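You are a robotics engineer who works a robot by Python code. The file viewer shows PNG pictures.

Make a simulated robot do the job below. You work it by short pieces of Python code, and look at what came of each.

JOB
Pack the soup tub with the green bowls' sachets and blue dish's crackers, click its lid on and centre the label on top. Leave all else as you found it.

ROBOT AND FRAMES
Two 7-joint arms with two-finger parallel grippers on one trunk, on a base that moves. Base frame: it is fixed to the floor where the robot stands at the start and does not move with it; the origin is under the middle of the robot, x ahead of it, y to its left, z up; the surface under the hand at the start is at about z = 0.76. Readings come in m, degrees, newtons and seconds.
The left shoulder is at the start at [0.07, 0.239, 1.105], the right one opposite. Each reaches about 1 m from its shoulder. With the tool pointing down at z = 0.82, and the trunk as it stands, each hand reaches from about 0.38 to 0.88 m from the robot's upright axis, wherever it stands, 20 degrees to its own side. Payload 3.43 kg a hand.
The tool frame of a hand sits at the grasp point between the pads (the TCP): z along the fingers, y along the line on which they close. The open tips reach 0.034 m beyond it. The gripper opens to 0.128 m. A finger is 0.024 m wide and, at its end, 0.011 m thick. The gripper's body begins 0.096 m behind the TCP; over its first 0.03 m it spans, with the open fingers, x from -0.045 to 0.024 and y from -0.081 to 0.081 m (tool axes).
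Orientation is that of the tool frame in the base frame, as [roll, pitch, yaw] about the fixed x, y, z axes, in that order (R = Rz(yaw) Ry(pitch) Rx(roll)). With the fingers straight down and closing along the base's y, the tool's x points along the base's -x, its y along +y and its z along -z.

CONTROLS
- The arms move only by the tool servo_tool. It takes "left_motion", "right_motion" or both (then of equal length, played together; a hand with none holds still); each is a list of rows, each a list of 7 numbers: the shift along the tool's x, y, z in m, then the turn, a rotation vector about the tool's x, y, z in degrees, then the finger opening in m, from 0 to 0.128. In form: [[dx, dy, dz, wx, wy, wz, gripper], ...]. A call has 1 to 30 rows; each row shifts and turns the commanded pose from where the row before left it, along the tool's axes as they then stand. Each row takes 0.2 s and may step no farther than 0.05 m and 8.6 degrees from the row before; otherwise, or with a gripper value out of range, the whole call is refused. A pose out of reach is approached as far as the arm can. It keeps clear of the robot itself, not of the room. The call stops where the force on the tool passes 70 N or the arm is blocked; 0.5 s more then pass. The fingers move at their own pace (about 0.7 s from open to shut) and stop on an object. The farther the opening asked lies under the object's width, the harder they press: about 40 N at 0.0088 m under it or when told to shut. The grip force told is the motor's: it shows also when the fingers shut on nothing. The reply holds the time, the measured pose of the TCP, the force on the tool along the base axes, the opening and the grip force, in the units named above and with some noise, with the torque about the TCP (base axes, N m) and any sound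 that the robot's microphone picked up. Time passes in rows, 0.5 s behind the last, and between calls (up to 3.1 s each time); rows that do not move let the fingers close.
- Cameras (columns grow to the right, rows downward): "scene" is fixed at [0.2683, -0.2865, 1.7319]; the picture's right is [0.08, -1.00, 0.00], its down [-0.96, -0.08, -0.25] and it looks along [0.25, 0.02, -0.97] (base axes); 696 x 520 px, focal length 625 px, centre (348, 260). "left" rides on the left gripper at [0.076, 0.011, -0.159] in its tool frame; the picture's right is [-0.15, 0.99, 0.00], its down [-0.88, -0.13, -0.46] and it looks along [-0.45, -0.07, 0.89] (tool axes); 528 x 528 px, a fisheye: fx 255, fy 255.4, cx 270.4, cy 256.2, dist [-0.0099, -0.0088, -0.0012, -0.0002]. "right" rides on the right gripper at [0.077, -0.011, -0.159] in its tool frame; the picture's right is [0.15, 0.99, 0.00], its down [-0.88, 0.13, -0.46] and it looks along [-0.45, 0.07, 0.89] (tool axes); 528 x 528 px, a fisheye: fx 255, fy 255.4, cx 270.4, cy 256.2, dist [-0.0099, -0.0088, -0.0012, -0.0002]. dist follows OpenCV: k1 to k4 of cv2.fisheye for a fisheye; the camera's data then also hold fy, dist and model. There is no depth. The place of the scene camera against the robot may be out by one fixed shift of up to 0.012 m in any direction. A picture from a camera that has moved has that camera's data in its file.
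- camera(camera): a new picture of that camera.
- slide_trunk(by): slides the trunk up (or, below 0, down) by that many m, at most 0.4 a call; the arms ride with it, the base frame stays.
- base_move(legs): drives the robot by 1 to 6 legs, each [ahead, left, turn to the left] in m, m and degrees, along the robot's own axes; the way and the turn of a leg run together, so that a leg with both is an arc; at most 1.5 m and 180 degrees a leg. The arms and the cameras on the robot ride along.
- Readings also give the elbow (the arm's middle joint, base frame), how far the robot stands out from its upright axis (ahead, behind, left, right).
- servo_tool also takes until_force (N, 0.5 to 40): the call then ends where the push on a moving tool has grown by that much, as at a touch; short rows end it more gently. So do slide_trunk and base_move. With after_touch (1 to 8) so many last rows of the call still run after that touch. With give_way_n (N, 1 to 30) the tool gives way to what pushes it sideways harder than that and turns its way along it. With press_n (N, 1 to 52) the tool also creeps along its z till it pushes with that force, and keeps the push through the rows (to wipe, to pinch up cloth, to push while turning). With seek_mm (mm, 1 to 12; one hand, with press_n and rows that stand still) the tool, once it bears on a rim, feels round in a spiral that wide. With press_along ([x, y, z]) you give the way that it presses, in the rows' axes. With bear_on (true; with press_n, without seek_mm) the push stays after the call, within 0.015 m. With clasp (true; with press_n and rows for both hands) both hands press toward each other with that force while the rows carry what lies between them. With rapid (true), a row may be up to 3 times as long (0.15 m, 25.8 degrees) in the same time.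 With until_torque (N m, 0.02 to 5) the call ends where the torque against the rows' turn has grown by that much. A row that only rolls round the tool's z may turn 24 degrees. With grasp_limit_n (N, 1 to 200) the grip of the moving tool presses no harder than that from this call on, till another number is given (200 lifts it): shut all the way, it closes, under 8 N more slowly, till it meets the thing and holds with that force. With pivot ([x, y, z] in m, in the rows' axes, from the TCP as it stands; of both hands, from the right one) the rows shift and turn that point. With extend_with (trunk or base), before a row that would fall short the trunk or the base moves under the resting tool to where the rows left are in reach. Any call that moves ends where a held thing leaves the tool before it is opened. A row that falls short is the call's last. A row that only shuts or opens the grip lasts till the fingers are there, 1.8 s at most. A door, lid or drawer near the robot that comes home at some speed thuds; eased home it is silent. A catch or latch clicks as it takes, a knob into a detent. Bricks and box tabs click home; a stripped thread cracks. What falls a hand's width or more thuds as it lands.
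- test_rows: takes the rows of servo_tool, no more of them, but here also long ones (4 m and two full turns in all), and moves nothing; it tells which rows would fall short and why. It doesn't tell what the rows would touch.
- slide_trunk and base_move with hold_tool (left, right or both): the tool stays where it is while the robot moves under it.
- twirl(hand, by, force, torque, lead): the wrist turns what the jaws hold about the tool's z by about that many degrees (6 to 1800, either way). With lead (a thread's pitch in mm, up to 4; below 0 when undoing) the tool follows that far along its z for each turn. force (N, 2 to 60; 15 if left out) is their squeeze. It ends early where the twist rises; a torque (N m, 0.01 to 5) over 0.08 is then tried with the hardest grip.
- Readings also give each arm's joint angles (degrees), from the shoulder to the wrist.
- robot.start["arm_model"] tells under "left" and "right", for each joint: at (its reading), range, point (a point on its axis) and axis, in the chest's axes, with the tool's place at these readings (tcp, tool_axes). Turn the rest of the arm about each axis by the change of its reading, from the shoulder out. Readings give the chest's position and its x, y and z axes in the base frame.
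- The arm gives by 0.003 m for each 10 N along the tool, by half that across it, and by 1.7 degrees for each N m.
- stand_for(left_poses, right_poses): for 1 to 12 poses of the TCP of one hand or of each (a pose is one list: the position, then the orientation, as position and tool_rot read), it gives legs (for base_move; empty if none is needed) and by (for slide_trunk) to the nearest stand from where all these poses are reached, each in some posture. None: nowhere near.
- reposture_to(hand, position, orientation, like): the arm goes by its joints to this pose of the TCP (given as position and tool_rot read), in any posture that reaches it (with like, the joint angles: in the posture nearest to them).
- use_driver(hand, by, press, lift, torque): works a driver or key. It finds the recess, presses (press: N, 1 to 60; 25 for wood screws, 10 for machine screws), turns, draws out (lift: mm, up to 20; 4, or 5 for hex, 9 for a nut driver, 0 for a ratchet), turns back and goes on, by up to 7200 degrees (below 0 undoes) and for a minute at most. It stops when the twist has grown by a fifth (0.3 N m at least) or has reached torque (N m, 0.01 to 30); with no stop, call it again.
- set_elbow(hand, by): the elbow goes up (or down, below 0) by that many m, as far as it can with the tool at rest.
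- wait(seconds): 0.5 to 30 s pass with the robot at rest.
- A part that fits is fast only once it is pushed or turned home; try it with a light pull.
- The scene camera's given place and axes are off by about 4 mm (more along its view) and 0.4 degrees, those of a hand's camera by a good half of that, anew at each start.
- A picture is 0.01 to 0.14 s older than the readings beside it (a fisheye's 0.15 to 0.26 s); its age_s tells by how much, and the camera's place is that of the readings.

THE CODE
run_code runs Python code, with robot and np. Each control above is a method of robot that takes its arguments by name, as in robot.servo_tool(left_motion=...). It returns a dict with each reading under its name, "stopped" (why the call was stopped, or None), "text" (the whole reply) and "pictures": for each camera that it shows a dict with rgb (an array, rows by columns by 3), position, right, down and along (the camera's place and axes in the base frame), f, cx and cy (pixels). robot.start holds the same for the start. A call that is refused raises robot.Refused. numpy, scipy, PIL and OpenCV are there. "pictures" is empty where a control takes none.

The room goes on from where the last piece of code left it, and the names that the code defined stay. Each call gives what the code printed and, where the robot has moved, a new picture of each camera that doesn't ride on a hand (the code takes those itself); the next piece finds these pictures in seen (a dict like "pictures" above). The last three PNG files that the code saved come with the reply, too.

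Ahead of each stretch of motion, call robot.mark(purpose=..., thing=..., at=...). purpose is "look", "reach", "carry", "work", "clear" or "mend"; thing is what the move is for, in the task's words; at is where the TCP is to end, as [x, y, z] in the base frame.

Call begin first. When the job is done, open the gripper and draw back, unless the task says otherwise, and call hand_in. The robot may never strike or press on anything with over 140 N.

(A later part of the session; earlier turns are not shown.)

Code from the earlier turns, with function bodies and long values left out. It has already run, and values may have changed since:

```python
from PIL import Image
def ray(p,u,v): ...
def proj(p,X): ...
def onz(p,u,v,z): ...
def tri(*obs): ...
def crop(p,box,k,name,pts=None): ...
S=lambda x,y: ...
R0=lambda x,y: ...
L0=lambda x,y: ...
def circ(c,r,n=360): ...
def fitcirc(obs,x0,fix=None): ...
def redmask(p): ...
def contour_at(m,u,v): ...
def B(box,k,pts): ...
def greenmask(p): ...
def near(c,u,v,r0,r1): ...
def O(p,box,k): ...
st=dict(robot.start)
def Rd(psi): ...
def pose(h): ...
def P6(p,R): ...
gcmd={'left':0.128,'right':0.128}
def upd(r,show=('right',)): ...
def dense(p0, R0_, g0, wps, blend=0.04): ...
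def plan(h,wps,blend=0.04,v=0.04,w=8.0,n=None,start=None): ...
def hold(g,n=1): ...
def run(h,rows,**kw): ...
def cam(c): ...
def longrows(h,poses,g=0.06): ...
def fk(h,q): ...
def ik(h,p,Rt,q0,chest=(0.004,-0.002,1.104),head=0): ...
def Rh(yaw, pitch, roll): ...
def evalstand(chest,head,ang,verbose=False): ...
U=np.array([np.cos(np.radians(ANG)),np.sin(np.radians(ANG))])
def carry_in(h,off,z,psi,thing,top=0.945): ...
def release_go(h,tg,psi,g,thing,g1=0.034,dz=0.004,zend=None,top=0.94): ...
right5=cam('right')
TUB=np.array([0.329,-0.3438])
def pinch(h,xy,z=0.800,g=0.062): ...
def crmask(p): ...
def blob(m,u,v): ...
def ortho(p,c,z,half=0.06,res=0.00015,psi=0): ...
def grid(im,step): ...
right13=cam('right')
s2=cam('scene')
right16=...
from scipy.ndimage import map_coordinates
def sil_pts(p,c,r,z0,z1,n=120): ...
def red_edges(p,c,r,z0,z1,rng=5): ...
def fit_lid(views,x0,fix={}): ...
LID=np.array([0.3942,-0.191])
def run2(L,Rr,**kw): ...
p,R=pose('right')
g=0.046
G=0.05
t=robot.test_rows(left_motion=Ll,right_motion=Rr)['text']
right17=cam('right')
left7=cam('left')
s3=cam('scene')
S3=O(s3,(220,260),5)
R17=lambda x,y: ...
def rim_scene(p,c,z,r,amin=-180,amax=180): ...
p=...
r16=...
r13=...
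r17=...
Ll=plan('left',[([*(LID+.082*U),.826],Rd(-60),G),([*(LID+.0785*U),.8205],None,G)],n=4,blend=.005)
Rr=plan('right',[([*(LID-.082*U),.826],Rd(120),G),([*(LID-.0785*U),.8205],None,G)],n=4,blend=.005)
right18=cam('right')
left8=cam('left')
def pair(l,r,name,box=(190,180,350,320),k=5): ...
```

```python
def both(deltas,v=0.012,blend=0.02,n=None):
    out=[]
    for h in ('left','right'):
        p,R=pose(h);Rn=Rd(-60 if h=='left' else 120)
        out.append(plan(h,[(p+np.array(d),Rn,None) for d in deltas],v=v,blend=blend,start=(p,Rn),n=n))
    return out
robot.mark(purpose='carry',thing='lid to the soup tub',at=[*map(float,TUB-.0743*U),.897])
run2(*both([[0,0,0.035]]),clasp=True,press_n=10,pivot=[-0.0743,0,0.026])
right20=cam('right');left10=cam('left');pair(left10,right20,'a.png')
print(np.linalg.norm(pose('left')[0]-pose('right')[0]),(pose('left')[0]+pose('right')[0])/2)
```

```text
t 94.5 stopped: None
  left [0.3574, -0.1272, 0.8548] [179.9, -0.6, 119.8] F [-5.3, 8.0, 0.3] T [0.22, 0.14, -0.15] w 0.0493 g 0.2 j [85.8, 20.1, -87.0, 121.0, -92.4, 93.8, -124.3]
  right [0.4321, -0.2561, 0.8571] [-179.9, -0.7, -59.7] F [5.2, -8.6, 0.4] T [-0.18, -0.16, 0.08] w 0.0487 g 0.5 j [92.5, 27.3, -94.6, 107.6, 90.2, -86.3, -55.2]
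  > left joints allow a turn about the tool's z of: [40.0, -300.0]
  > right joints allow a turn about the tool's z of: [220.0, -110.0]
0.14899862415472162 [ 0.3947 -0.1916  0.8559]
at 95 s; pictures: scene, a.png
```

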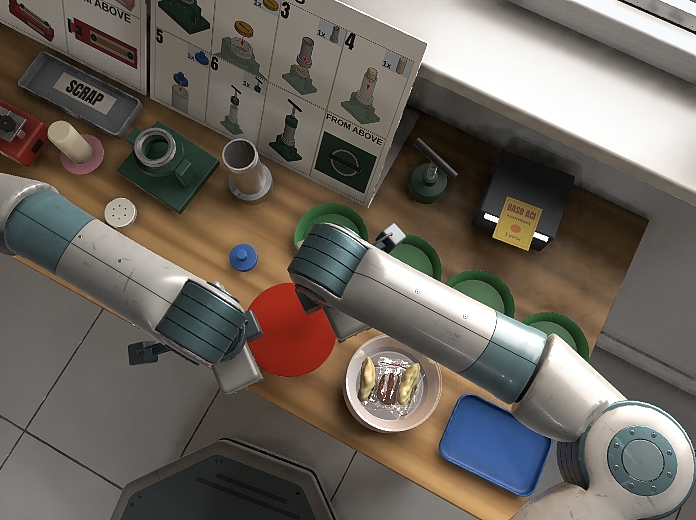

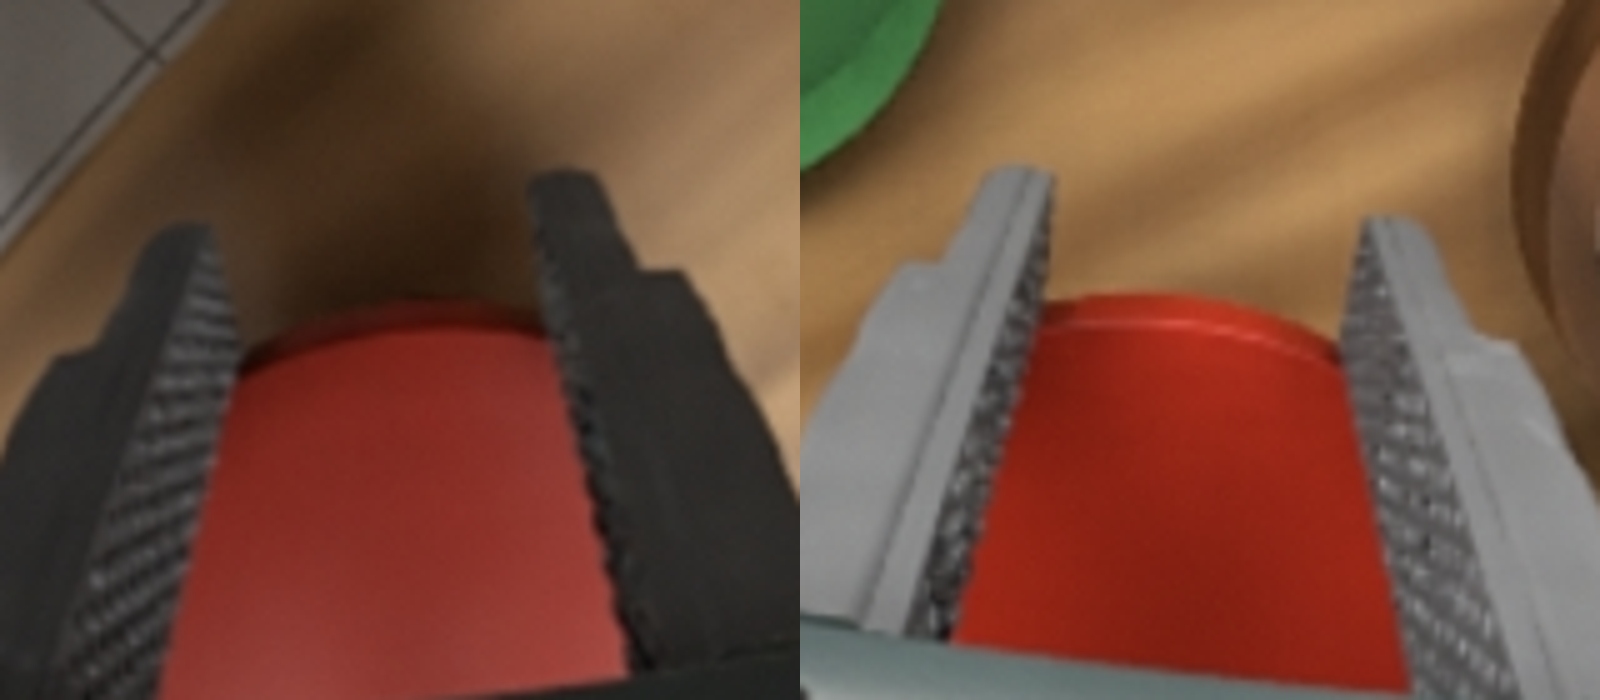

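```python
m=(pose('left')[0]+pose('right')[0])/2;TUB=np.array([0.3287,-0.3436]);d=TUB+[0,-0.001]-m[:2]
Ll,Rr=both([[0,0,0.926-m[2]],[*d,0.923-m[2]],[*d,0.911-m[2]]],v=0.015,blend=0.02);print(len(Ll))
run2(Ll,Rr,clasp=True,press_n=11,pivot=[-0.0743,0,0.026])
right21=cam('right');left11=cam('left');pair(left11,right21,'a.png',box=(170,150,370,350),k=4)
print(np.linalg.norm(pose('left')[0]-pose('right')[0]),(pose('left')[0]+pose('right')[0])/2)
s4=cam('scene');crop(s4,(325,315,465,455),7,'b.png',proj(s4,circ([*TUB,.889],.0681,90)))
```

```text
18
t 98.6 stopped: None
  left [0.2904, -0.2807, 0.9091] [179.8, -0.5, 119.9] F [-3.8, 6.7, -0.5] T [0.16, 0.11, 0.02] w 0.0493 g 0.1 j [91.3, -2.9, -84.2, 104.3, -87.3, 95.6, -117.5]
  right [0.3656, -0.4104, 0.9098] [-179.9, -0.3, -59.8] F [2.4, -6.3, 0.2] T [-0.2, -0.07, 0.04] w 0.0488 g 0.1 j [95.1, 49.5, -89.2, 116.5, 94.5, -92.7, -68.4]
  > left joints allow a turn about the tool's z of: [50.0, -290.0]
  > right joints allow a turn about the tool's z of: [240.0, -100.0]
0.1499253814402351 [ 0.328  -0.3456  0.9095]
at 99 s; pictures: scene, a.png, b.png
```

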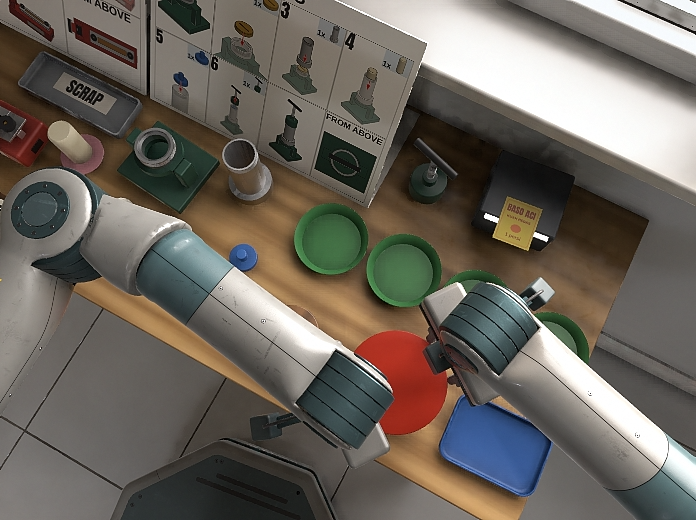

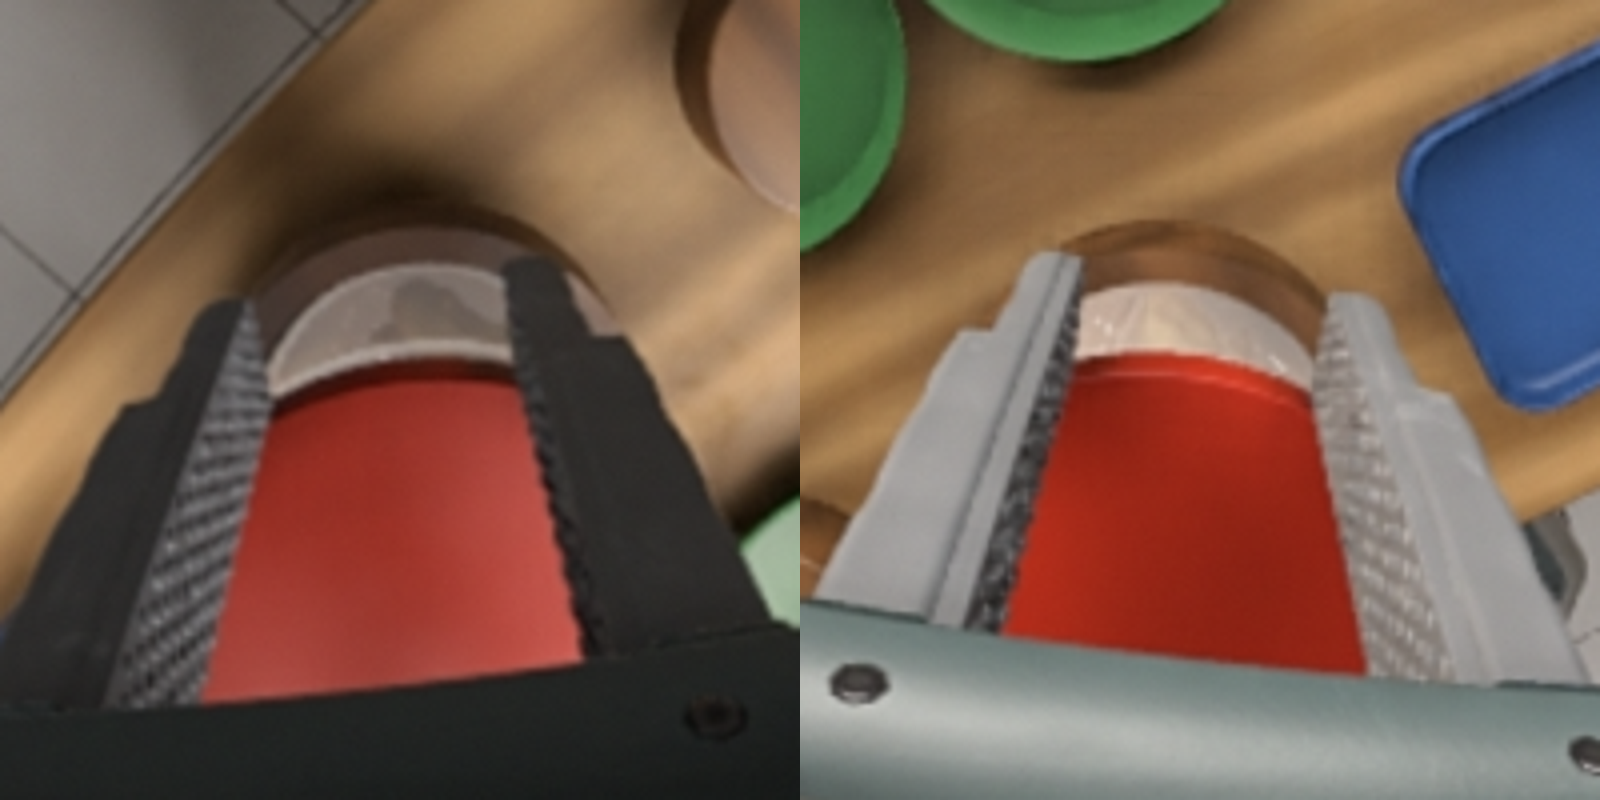

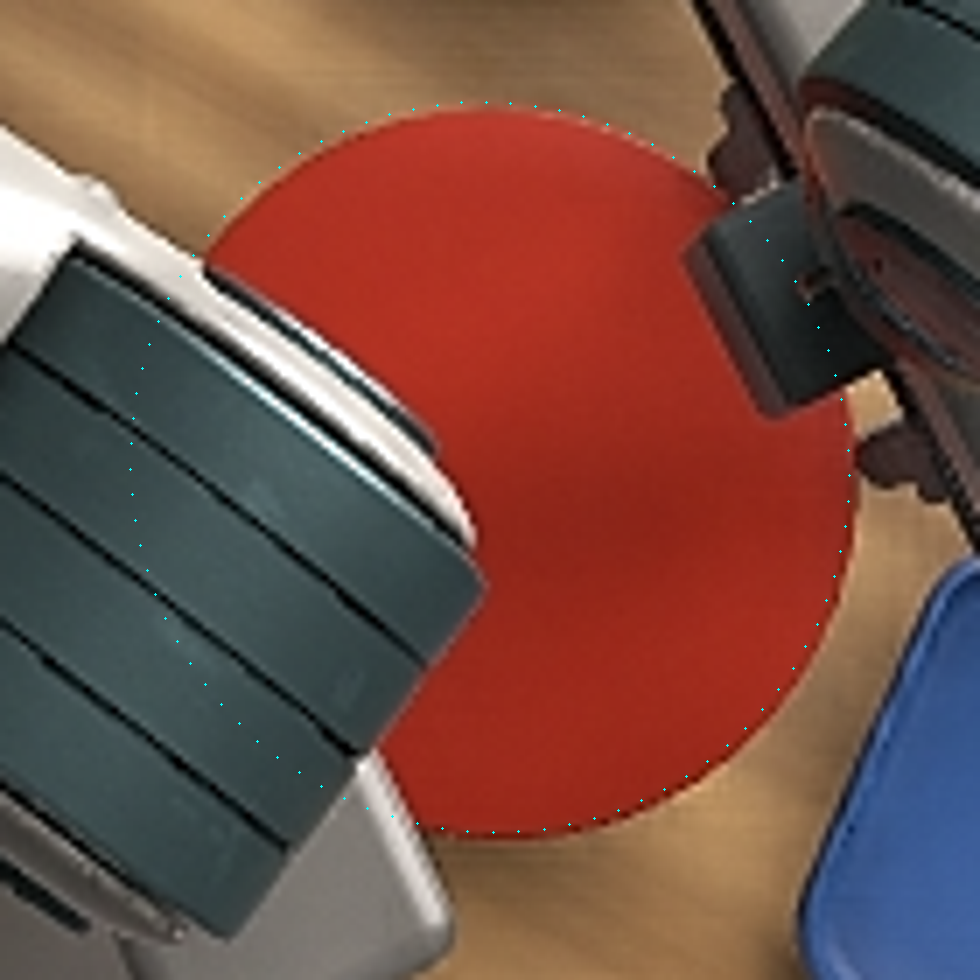

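```python
x,sd,n=fit_lid([s4,cam('scene')],[*TUB,.068,.879,.889],{3:.879,4:.889});print(x,sd,n,x[:2]-TUB)
crop(s2,(335,325,450,440),9,'a.png',proj(s2,circ([*TUB,.87],.066,120)))
Image.fromarray(np.hstack([grid(ortho(left11,TUB+.066*U,.87,half=.035,res=.0001,psi=-60),50),grid(ortho(right21,TUB-.066*U,.87,half=.035,res=.0001,psi=120),50)])).save('b.png')
```

```text
[ 0.3275 -0.3451  0.0681  0.879   0.889 ] 0.15 [69, 69] [-0.0012 -0.0015]
at 99 s; pictures: a.png, b.png
```

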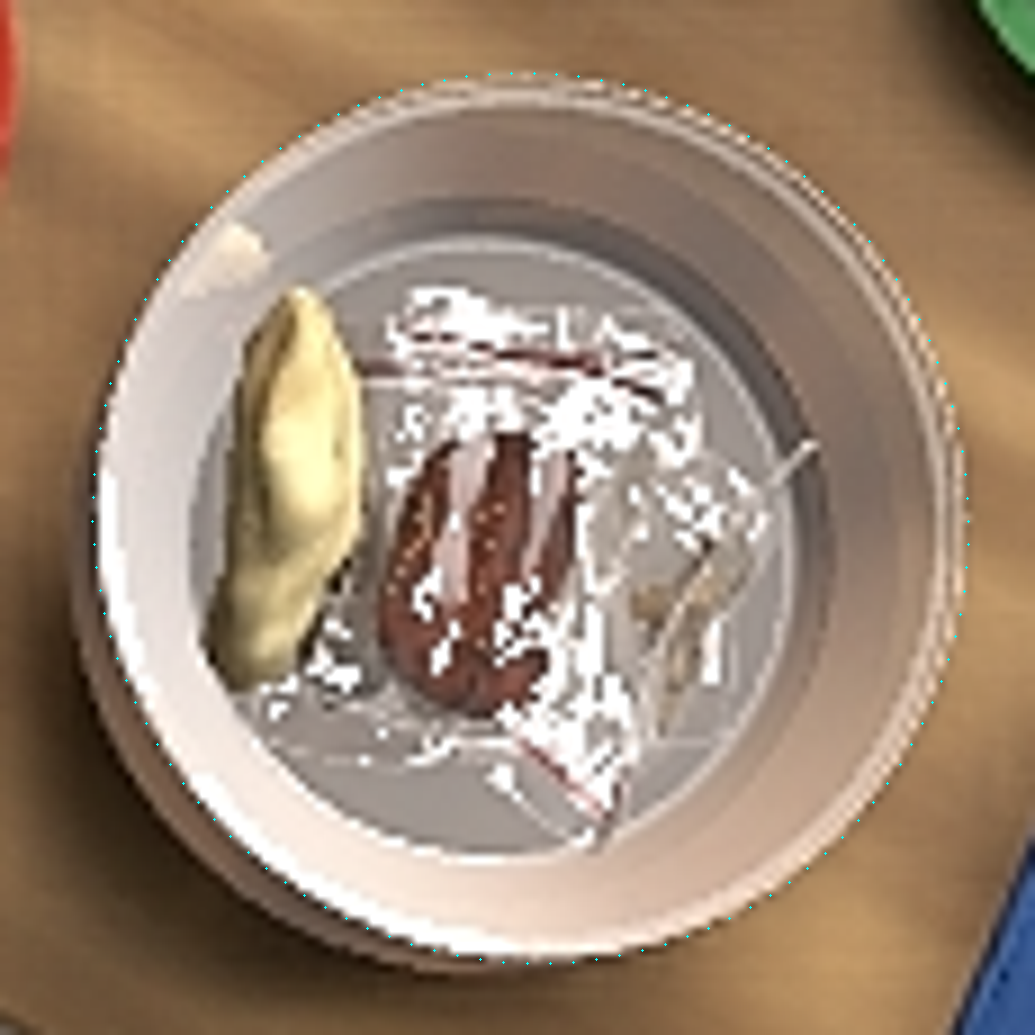

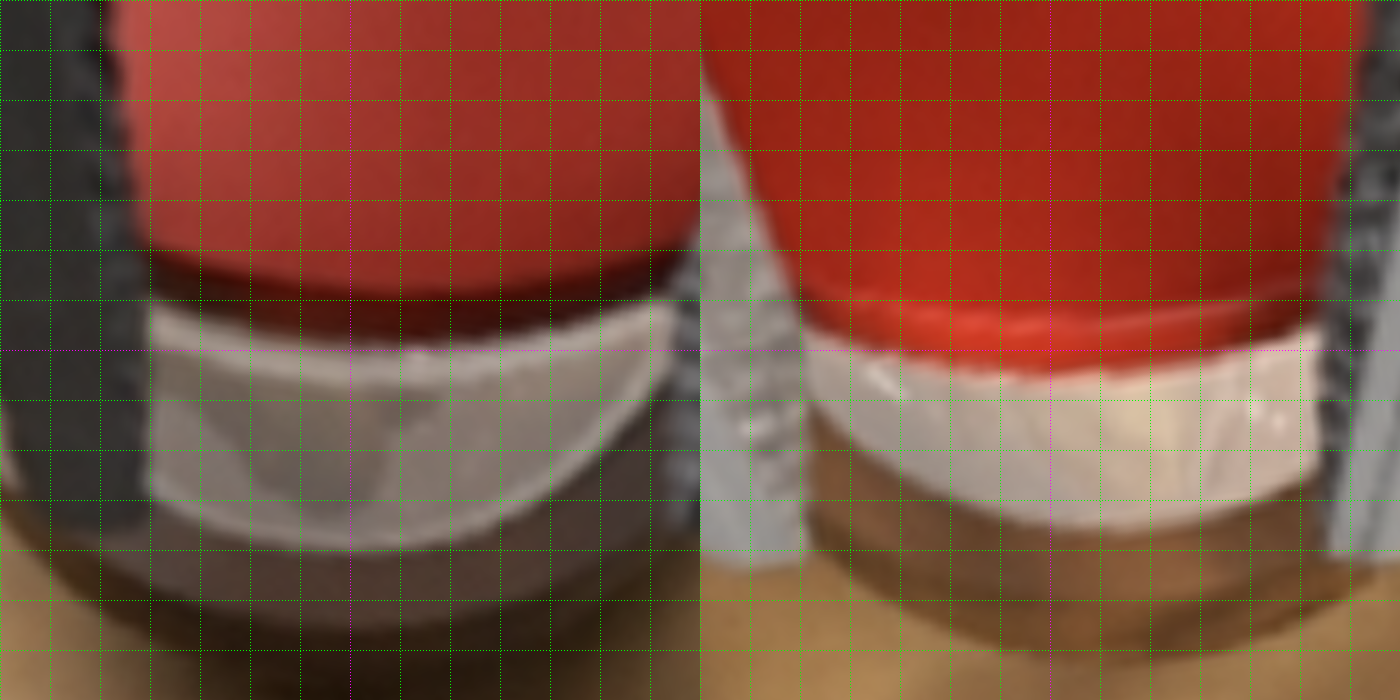

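```python
Ll,Rr=both([[0.0012,0.0018,-0.002],[0.0012,0.0018,-0.0095]],v=0.0025,blend=0.001);print(len(Ll))
run2(Ll+hold(G,2),Rr+hold(G,2),clasp=True,press_n=8,pivot=[-0.0743,0,0.026])
right22=cam('right');left12=cam('left');pair(left12,right22,'a.png')
print(np.linalg.norm(pose('left')[0]-pose('right')[0]),(pose('left')[0]+pose('right')[0])/2)
zt=(st['left_position'][2]+st['right_position'][2])/2-0.0205
x,sd,n=fit_lid([cam('scene')],[*TUB,.068,zt-.01,zt],{3:zt-.01,4:zt});print(x,sd,n,x[:2]-TUB)
```

```text
7
t 100.6 stopped: None
  left [0.2912, -0.2785, 0.9013] [179.6, -0.4, 119.9] F [-2.7, 8.0, 0.9] T [0.23, 0.01, 0.05] w 0.0493 g 0.4 j [90.6, -2.6, -84.9, 104.5, -88.2, 95.2, -117.6]
  right [0.3665, -0.4068, 0.9019] [-179.9, -0.5, -59.6] F [3.5, -6.7, 0.2] T [-0.21, -0.11, 0.08] w 0.0489 g 1.3 j [94.2, 49.3, -89.6, 116.6, 93.3, -92.1, -68.2]
  > left_mean force: [-3.67, 8.68, 0.78]
  > right_mean force: [3.04, -7.08, 0.82]
  > left joints allow a turn about the tool's z of: [50.0, -290.0]
  > right joints allow a turn about the tool's z of: [240.0, -100.0]
0.14876605795677988 [ 0.3288 -0.3427  0.9016]
[ 0.3283 -0.3435  0.068   0.8711  0.8811] 0.13 [69] [-0.0004  0.0001]
at 101 s; pictures: scene, a.png
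```

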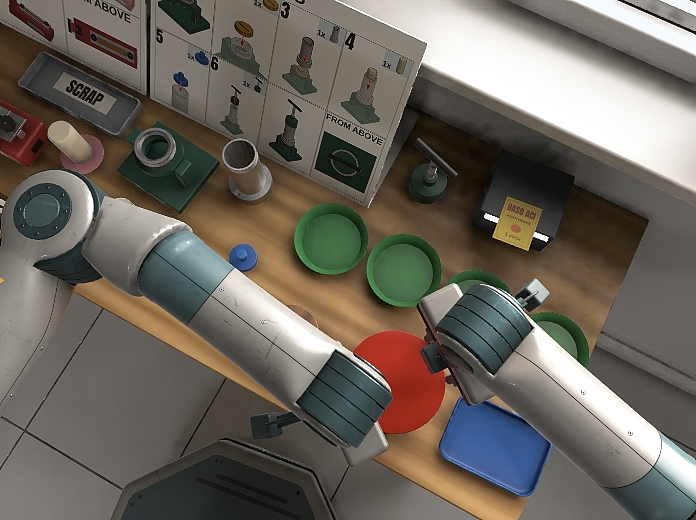

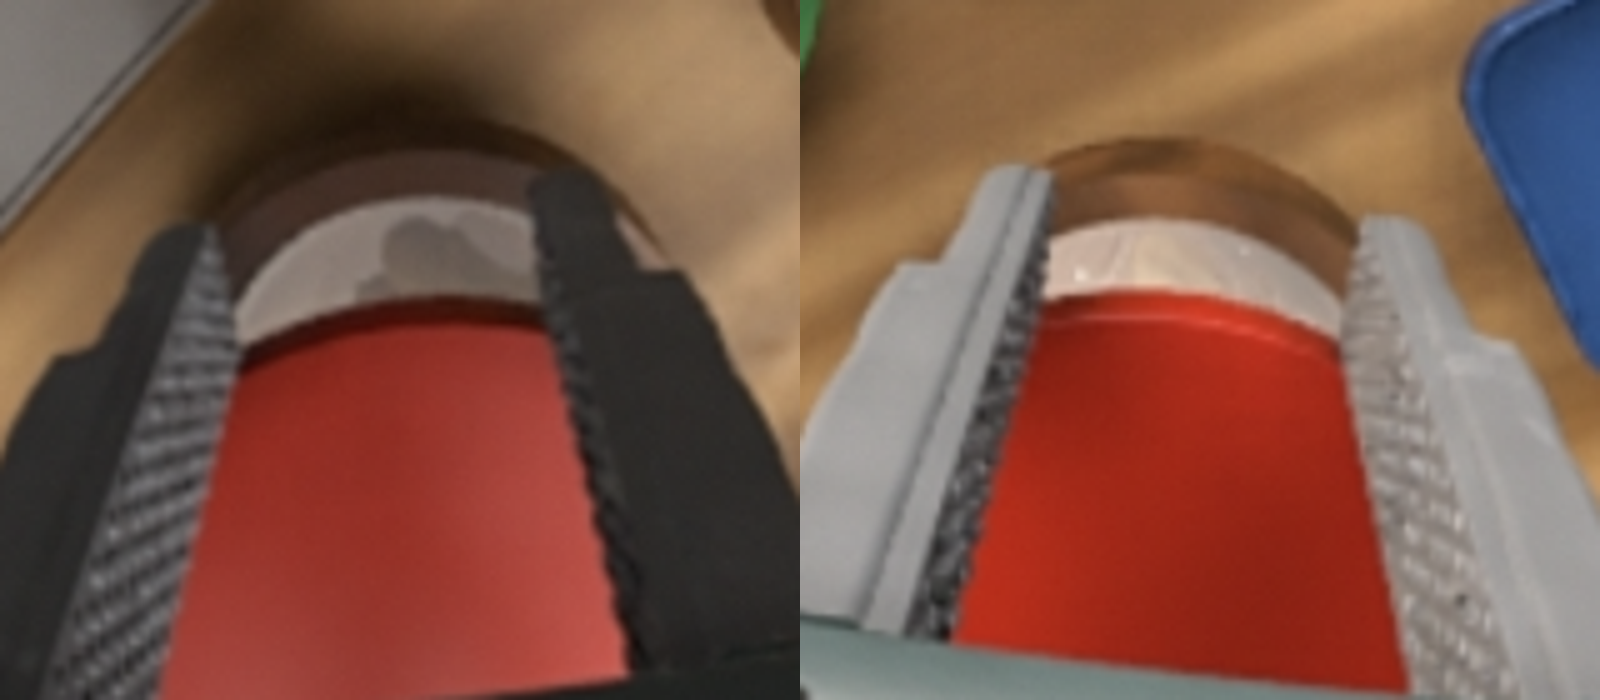

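```python
Ll,Rr=both([[0.0005,0.0002,-0.0045]],v=0.002);print(len(Ll))
run2(Ll+hold(G,2),Rr+hold(G,2),clasp=True,press_n=8,pivot=[-0.0743,0,0.026])
right23=cam('right');left13=cam('left');pair(left13,right23,'a.png')
print(np.linalg.norm(pose('left')[0]-pose('right')[0]),(pose('left')[0]+pose('right')[0])/2)
zt=(st['left_position'][2]+st['right_position'][2])/2-0.0205
x,sd,n=fit_lid([cam('scene')],[*TUB,.068,zt-.01,zt],{3:zt-.01,4:zt});print(x,sd,n,x[:2]-TUB)
```

```text
5
t 102.2 stopped: None
  left [0.2929, -0.2791, 0.9001] [179.8, -0.3, 119.9] F [-4.9, 7.9, 6.4] T [0.14, 0.05, 0.02] w 0.0497 g 1.5 j [90.4, -2.5, -85.1, 104.6, -88.5, 94.9, -117.7]
  right [0.3681, -0.4082, 0.899] [-180.0, -0.4, -59.7] F [1.9, -9.0, 4.1] T [-0.15, -0.02, 0.12] w 0.049 g 1.3 j [93.9, 49.2, -89.6, 116.4, 93.1, -92.0, -68.3]
  > left_mean force: [-3.98, 7.93, 6.77]
  > right_mean force: [2.96, -7.51, 4.85]
  > left joints allow a turn about the tool's z of: [50.0, -290.0]
  > right joints allow a turn about the tool's z of: [240.0, -100.0]
0.14940903587132875 [ 0.3305 -0.3437  0.8996]
[ 0.3285 -0.3435  0.0681  0.8691  0.8791] 0.12 [69] [-0.0002  0.0001]
at 102 s; pictures: scene, a.png
```

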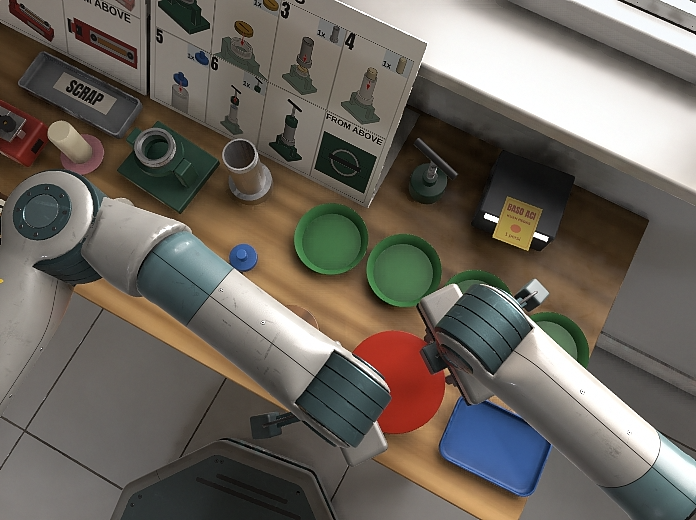

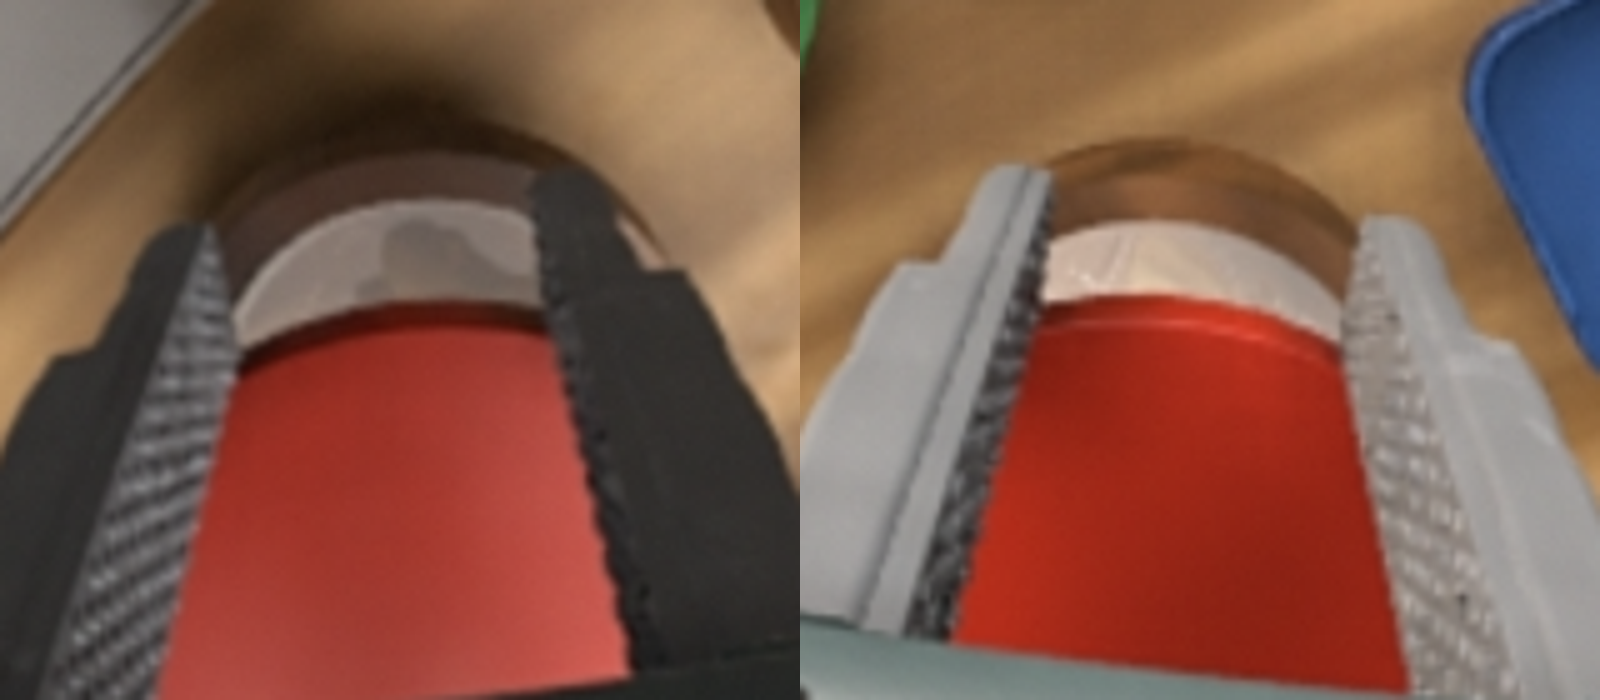

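```python
robot.mark(purpose='work',thing='lid: press it home',at=[*map(float,TUB-.0743*U),.893])
Ll=hold(G,3)+[[0,0,0.001,0,0,0,G]]*4+hold(G,2);Rr=hold(G,3)+[[0,0,0.0011,0,0,0,G]]*4+hold(G,2)
run2(Ll,Rr,clasp=True,press_n=22,pivot=[-0.0743,0,0.026])
right24=cam('right');left14=cam('left');pair(left14,right24,'a.png')
print(np.linalg.norm(pose('left')[0]-pose('right')[0]),(pose('left')[0]+pose('right')[0])/2)
x,sd,n=fit_lid([cam('scene')],[*TUB,.068,.869,.879],{3:.869,4:.879});print(x*1000,sd,n,x[:2]-TUB)
```

```text
t 104.2 stopped: None
  left [0.2916, -0.2784, 0.8979] [179.6, -0.9, 120.0] F [-11.3, 21.3, 14.9] T [0.43, 0.12, 0.14] w 0.0499 g 2.7 j [90.3, -2.8, -85.3, 103.7, -88.2, 95.2, -118.2]
  right [0.3664, -0.4072, 0.8979] [179.8, -1.1, -59.6] F [7.6, -19.2, 12.4] T [-0.43, -0.01, 0.22] w 0.0495 g 2.3 j [93.7, 48.9, -89.7, 116.6, 92.4, -92.2, -67.8]
  > left_mean force: [-9.74, 21.01, 13.67]
  > right_mean force: [7.69, -19.68, 11.11]
  > left joints allow a turn about the tool's z of: [50.0, -290.0]
  > right joints allow a turn about the tool's z of: [240.0, -100.0]
  > heard: snap
0.1489445534418765 [ 0.329  -0.3428  0.8979]
[ 328.3006 -343.0396   68.0602  869.      879.    ] 0.13 [67] [-0.0004  0.0006]
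at 104 s; pictures: scene, a.png
```

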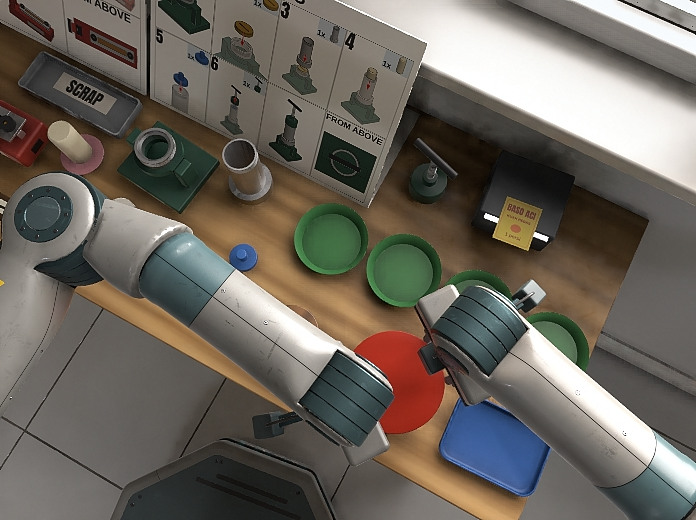

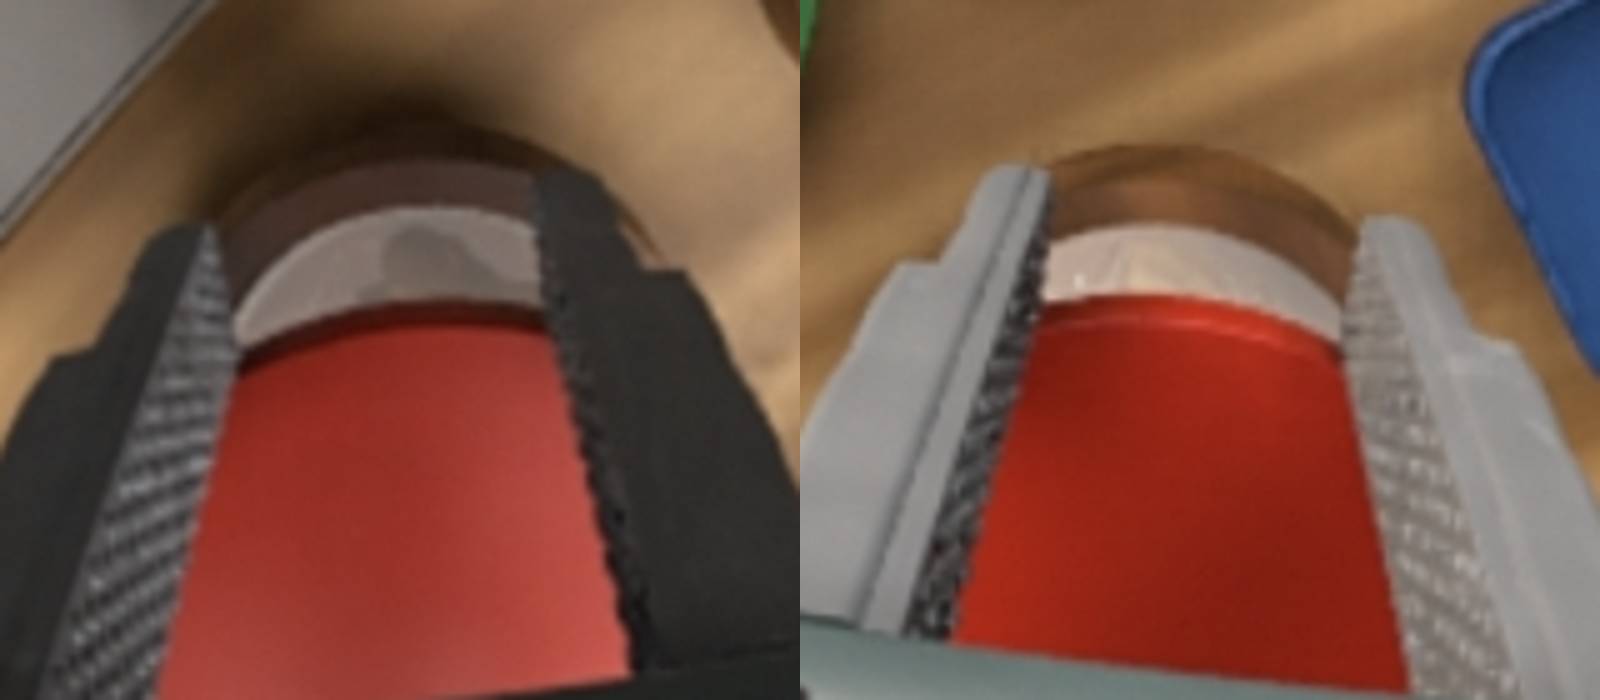

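```python
rows=[[0,0,0.001,0,0,0,G]]*2+hold(G,2)
run2(rows,rows,clasp=True,press_n=24,pivot=[-0.0743,0,0.026])
right25=cam('right');left15=cam('left');pair(left15,right25,'a.png')
robot.mark(purpose='work',thing='lid: light pull to check it holds',at=[*map(float,TUB-.0743*U),.904])
rows=[[0,0,-0.002,0,0,0,G]]*7+hold(G,3)
run2(rows,rows,clasp=True,press_n=12,pivot=[-0.0743,0,0.026])
right26=cam('right');left16=cam('left');pair(left16,right26,'b.png')
```

```text
t 105.4 stopped: None
  left [0.2916, -0.2794, 0.8987] [179.5, -0.9, 120.0] F [-11.0, 21.1, 15.9] T [0.42, 0.09, 0.1] w 0.0503 g 3.9 j [90.2, -2.9, -85.4, 103.6, -88.2, 95.2, -118.2]
  right [0.3663, -0.4072, 0.8977] [-179.9, -1.3, -59.6] F [9.4, -20.0, 14.5] T [-0.45, 0.01, 0.25] w 0.0496 g 2.8 j [93.6, 49.0, -89.7, 116.7, 92.2, -92.1, -67.9]
  > left_mean force: [-11.35, 23.91, 17.7]
  > right_mean force: [9.31, -21.07, 13.45]
  > left joints allow a turn about the tool's z of: [50.0, -290.0]
  > right joints allow a turn about the tool's z of: [240.0, -100.0]
t 107.6 stopped: None
  left [0.2915, -0.2799, 0.9043] [179.7, -0.6, 120.0] F [-5.6, 11.3, -0.2] T [0.29, 0.06, 0.04] w 0.0504 g 4.3 j [90.9, -2.8, -84.7, 104.2, -87.7, 95.4, -117.8]
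  right [0.3679, -0.4089, 0.9047] [-180.0, -0.7, -59.6] F [5.8, -11.3, 0.1] T [-0.27, -0.05, 0.1] w 0.0496 g 3.2 j [94.2, 49.1, -89.1, 116.7, 93.4, -92.7, -67.9]
  > left_mean force: [-5.16, 10.82, -0.33]
  > right_mean force: [5.01, -10.82, -0.57]
  > left joints allow a turn about the tool's z of: [50.0, -290.0]
  > right joints allow a turn about the tool's z of: [240.0, -100.0]
at 108 s; pictures: scene, a.png, b.png
```

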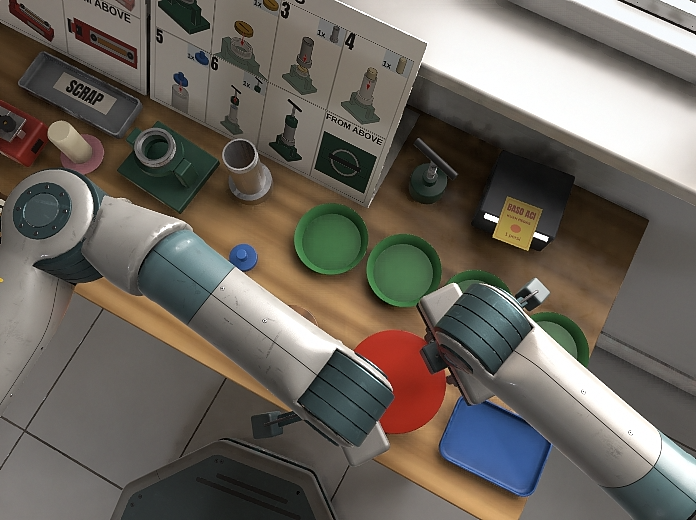

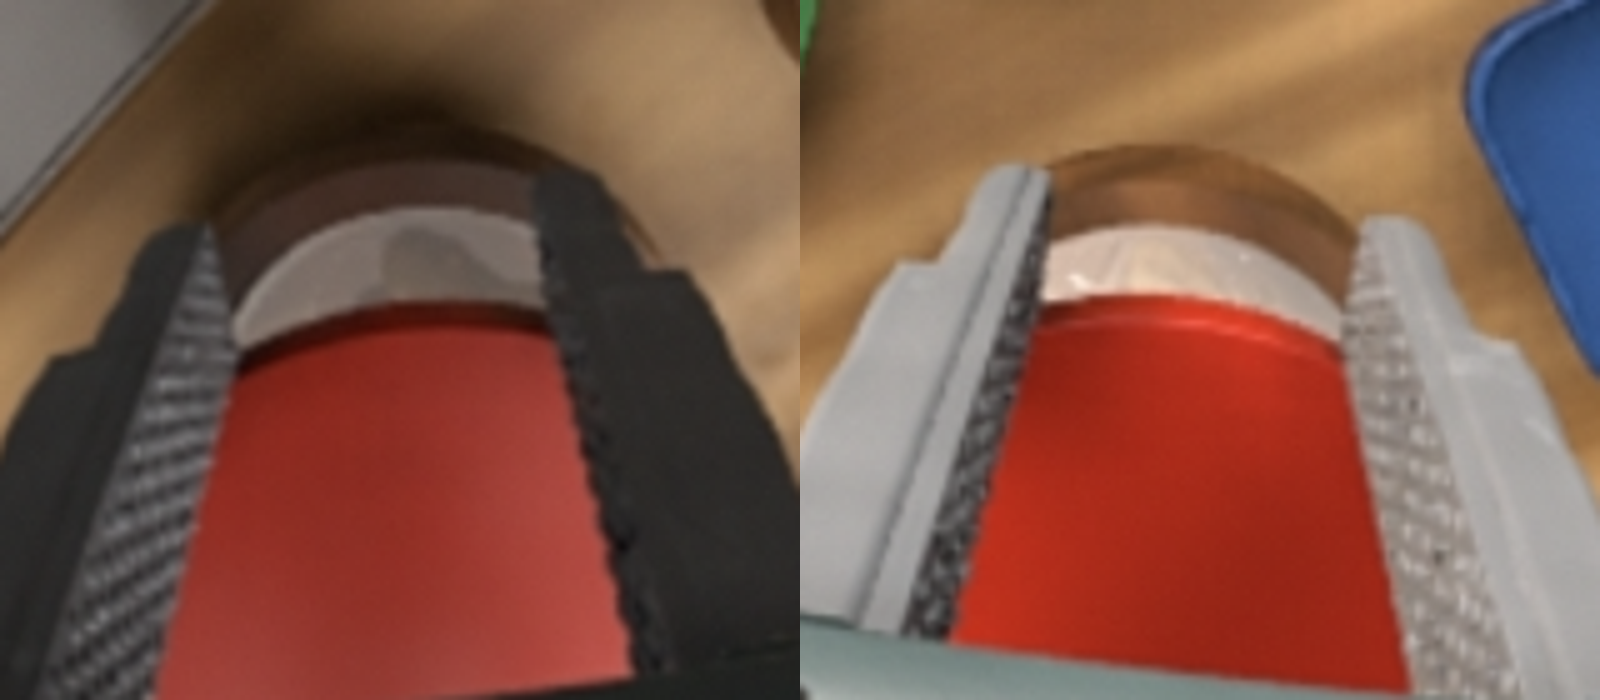

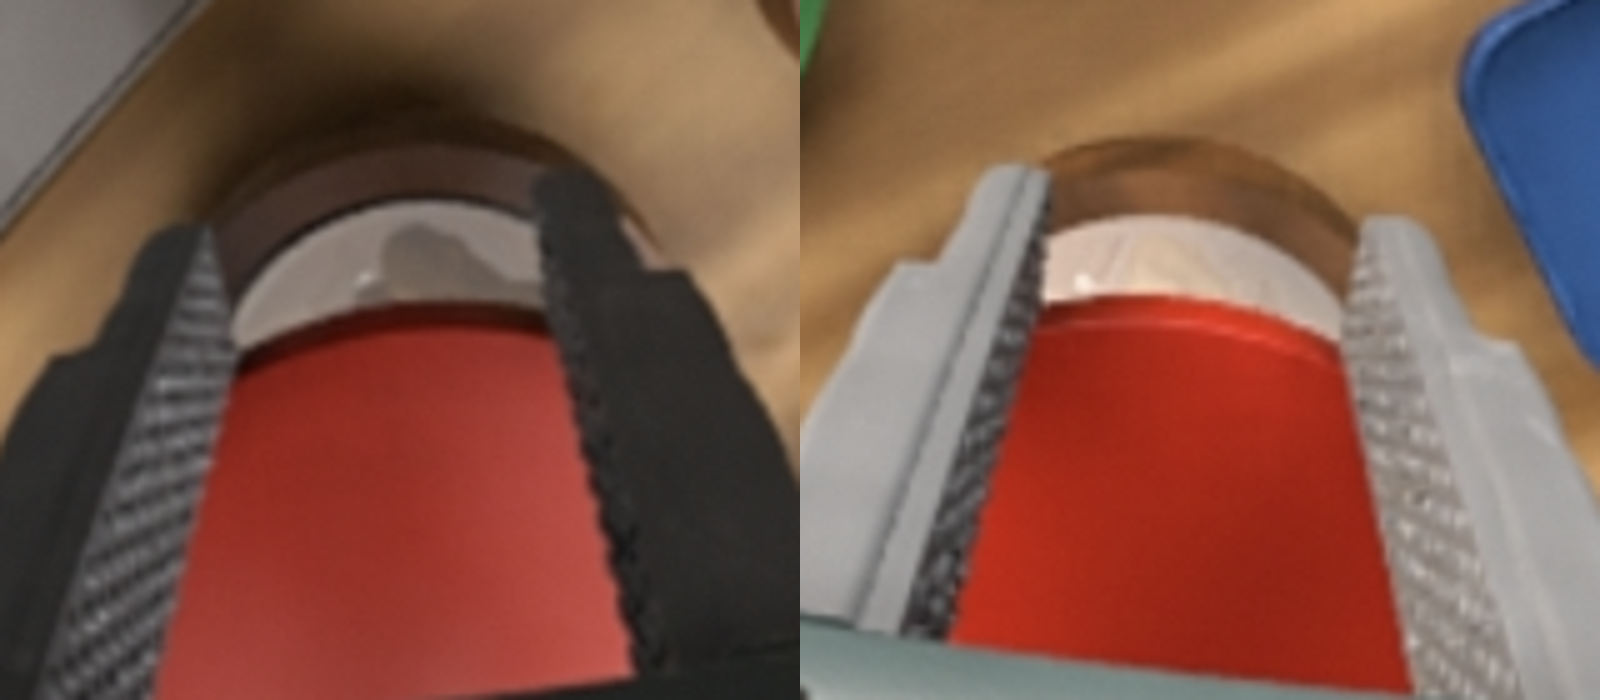

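```python
rows=[[0,0,0.0017,0,0,0,G]]*3+hold(G,2)
run2(rows,rows,clasp=True,press_n=6,pivot=[-0.0743,0,0.026])
R5=O(right5,(0,130),6);s5=cam('scene');crop(s5,(470,180,560,265),12,'a.png')
lab=[tri(S(862,229),R0(641,618),R5(358,778)),tri(S(968,266),R0(586,598),R5(166,495)),tri(S(925,392),R0(625,532),R5(340,153)),tri(S(817,352),R0(681,558),R5(562,477))]
for l in lab: print(l)
print('bar',tri(S(790,295),R5(583,714)),tri(S(982,366),R5(213,174)))
print('box foot',tri(S(755,310),R5(815,600)))
LC=np.array([l[0] for l in lab]);dl=(LC[0]+LC[1]-LC[2]-LC[3])/2;print(dl,np.degrees(np.arctan2(dl[1],dl[0])),(LC[2]+LC[3])/2)
CH=np.array(st['chest position']);print(CH)
```

```text
t 109.4 stopped: None
  left [0.2918, -0.2789, 0.8994] [179.7, -0.3, 120.0] F [-2.6, 5.5, -1.0] T [0.19, 0.02, 0.0] w 0.0504 g 4.4 j [90.5, -2.5, -85.0, 104.6, -88.4, 95.0, -117.6]
  right [0.3668, -0.4083, 0.8988] [-180.0, -0.2, -59.6] F [2.0, -6.2, -1.4] T [-0.14, -0.03, 0.07] w 0.0496 g 3.3 j [93.6, 49.2, -89.2, 116.5, 93.1, -92.2, -68.2]
  > left_mean force: [-2.69, 5.14, -0.25]
  > right_mean force: [2.54, -5.24, -0.75]
  > left joints allow a turn about the tool's z of: [50.0, -290.0]
  > right joints allow a turn about the tool's z of: [240.0, -100.0]
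(array([ 0.6224, -0.4994,  0.8334]), [array([-1.6,  0.1]), array([-0.6, -0.2]), array([-1.6, -0.1])])
(array([ 0.6068, -0.5542,  0.8321]), [array([-1.2,  0.4]), array([-0.7, -0.5]), array([-1.2,  1.2])])
(array([ 0.5392, -0.5338,  0.83  ]), [array([-1. ,  0.5]), array([-0.6,  0.2]), array([-0.9,  0.1])])
(array([ 0.5563, -0.4791,  0.8308]), [array([-1.2, -0. ]), array([-0.3, -0.2]), array([-1.7, -0.4])])
bar (array([ 0.5873, -0.4661,  0.8272]), [array([-0.9, -0.4]), array([-1.1, -1.4])]) (array([ 0.5578, -0.5653,  0.8244]), [array([-0. , -0.1]), array([ 0. , -0.2])])
box foot (array([ 0.6061, -0.4636,  0.744 ]), [array([-0.8, -0.2]), array([-0.9, -0.9])])
[ 0.0669 -0.0204  0.0024] -16.963203168382282 [ 0.5477 -0.5064  0.8304]
[-0.0839 -0.0317  1.1038]
at 110 s; pictures: scene, a.png
```

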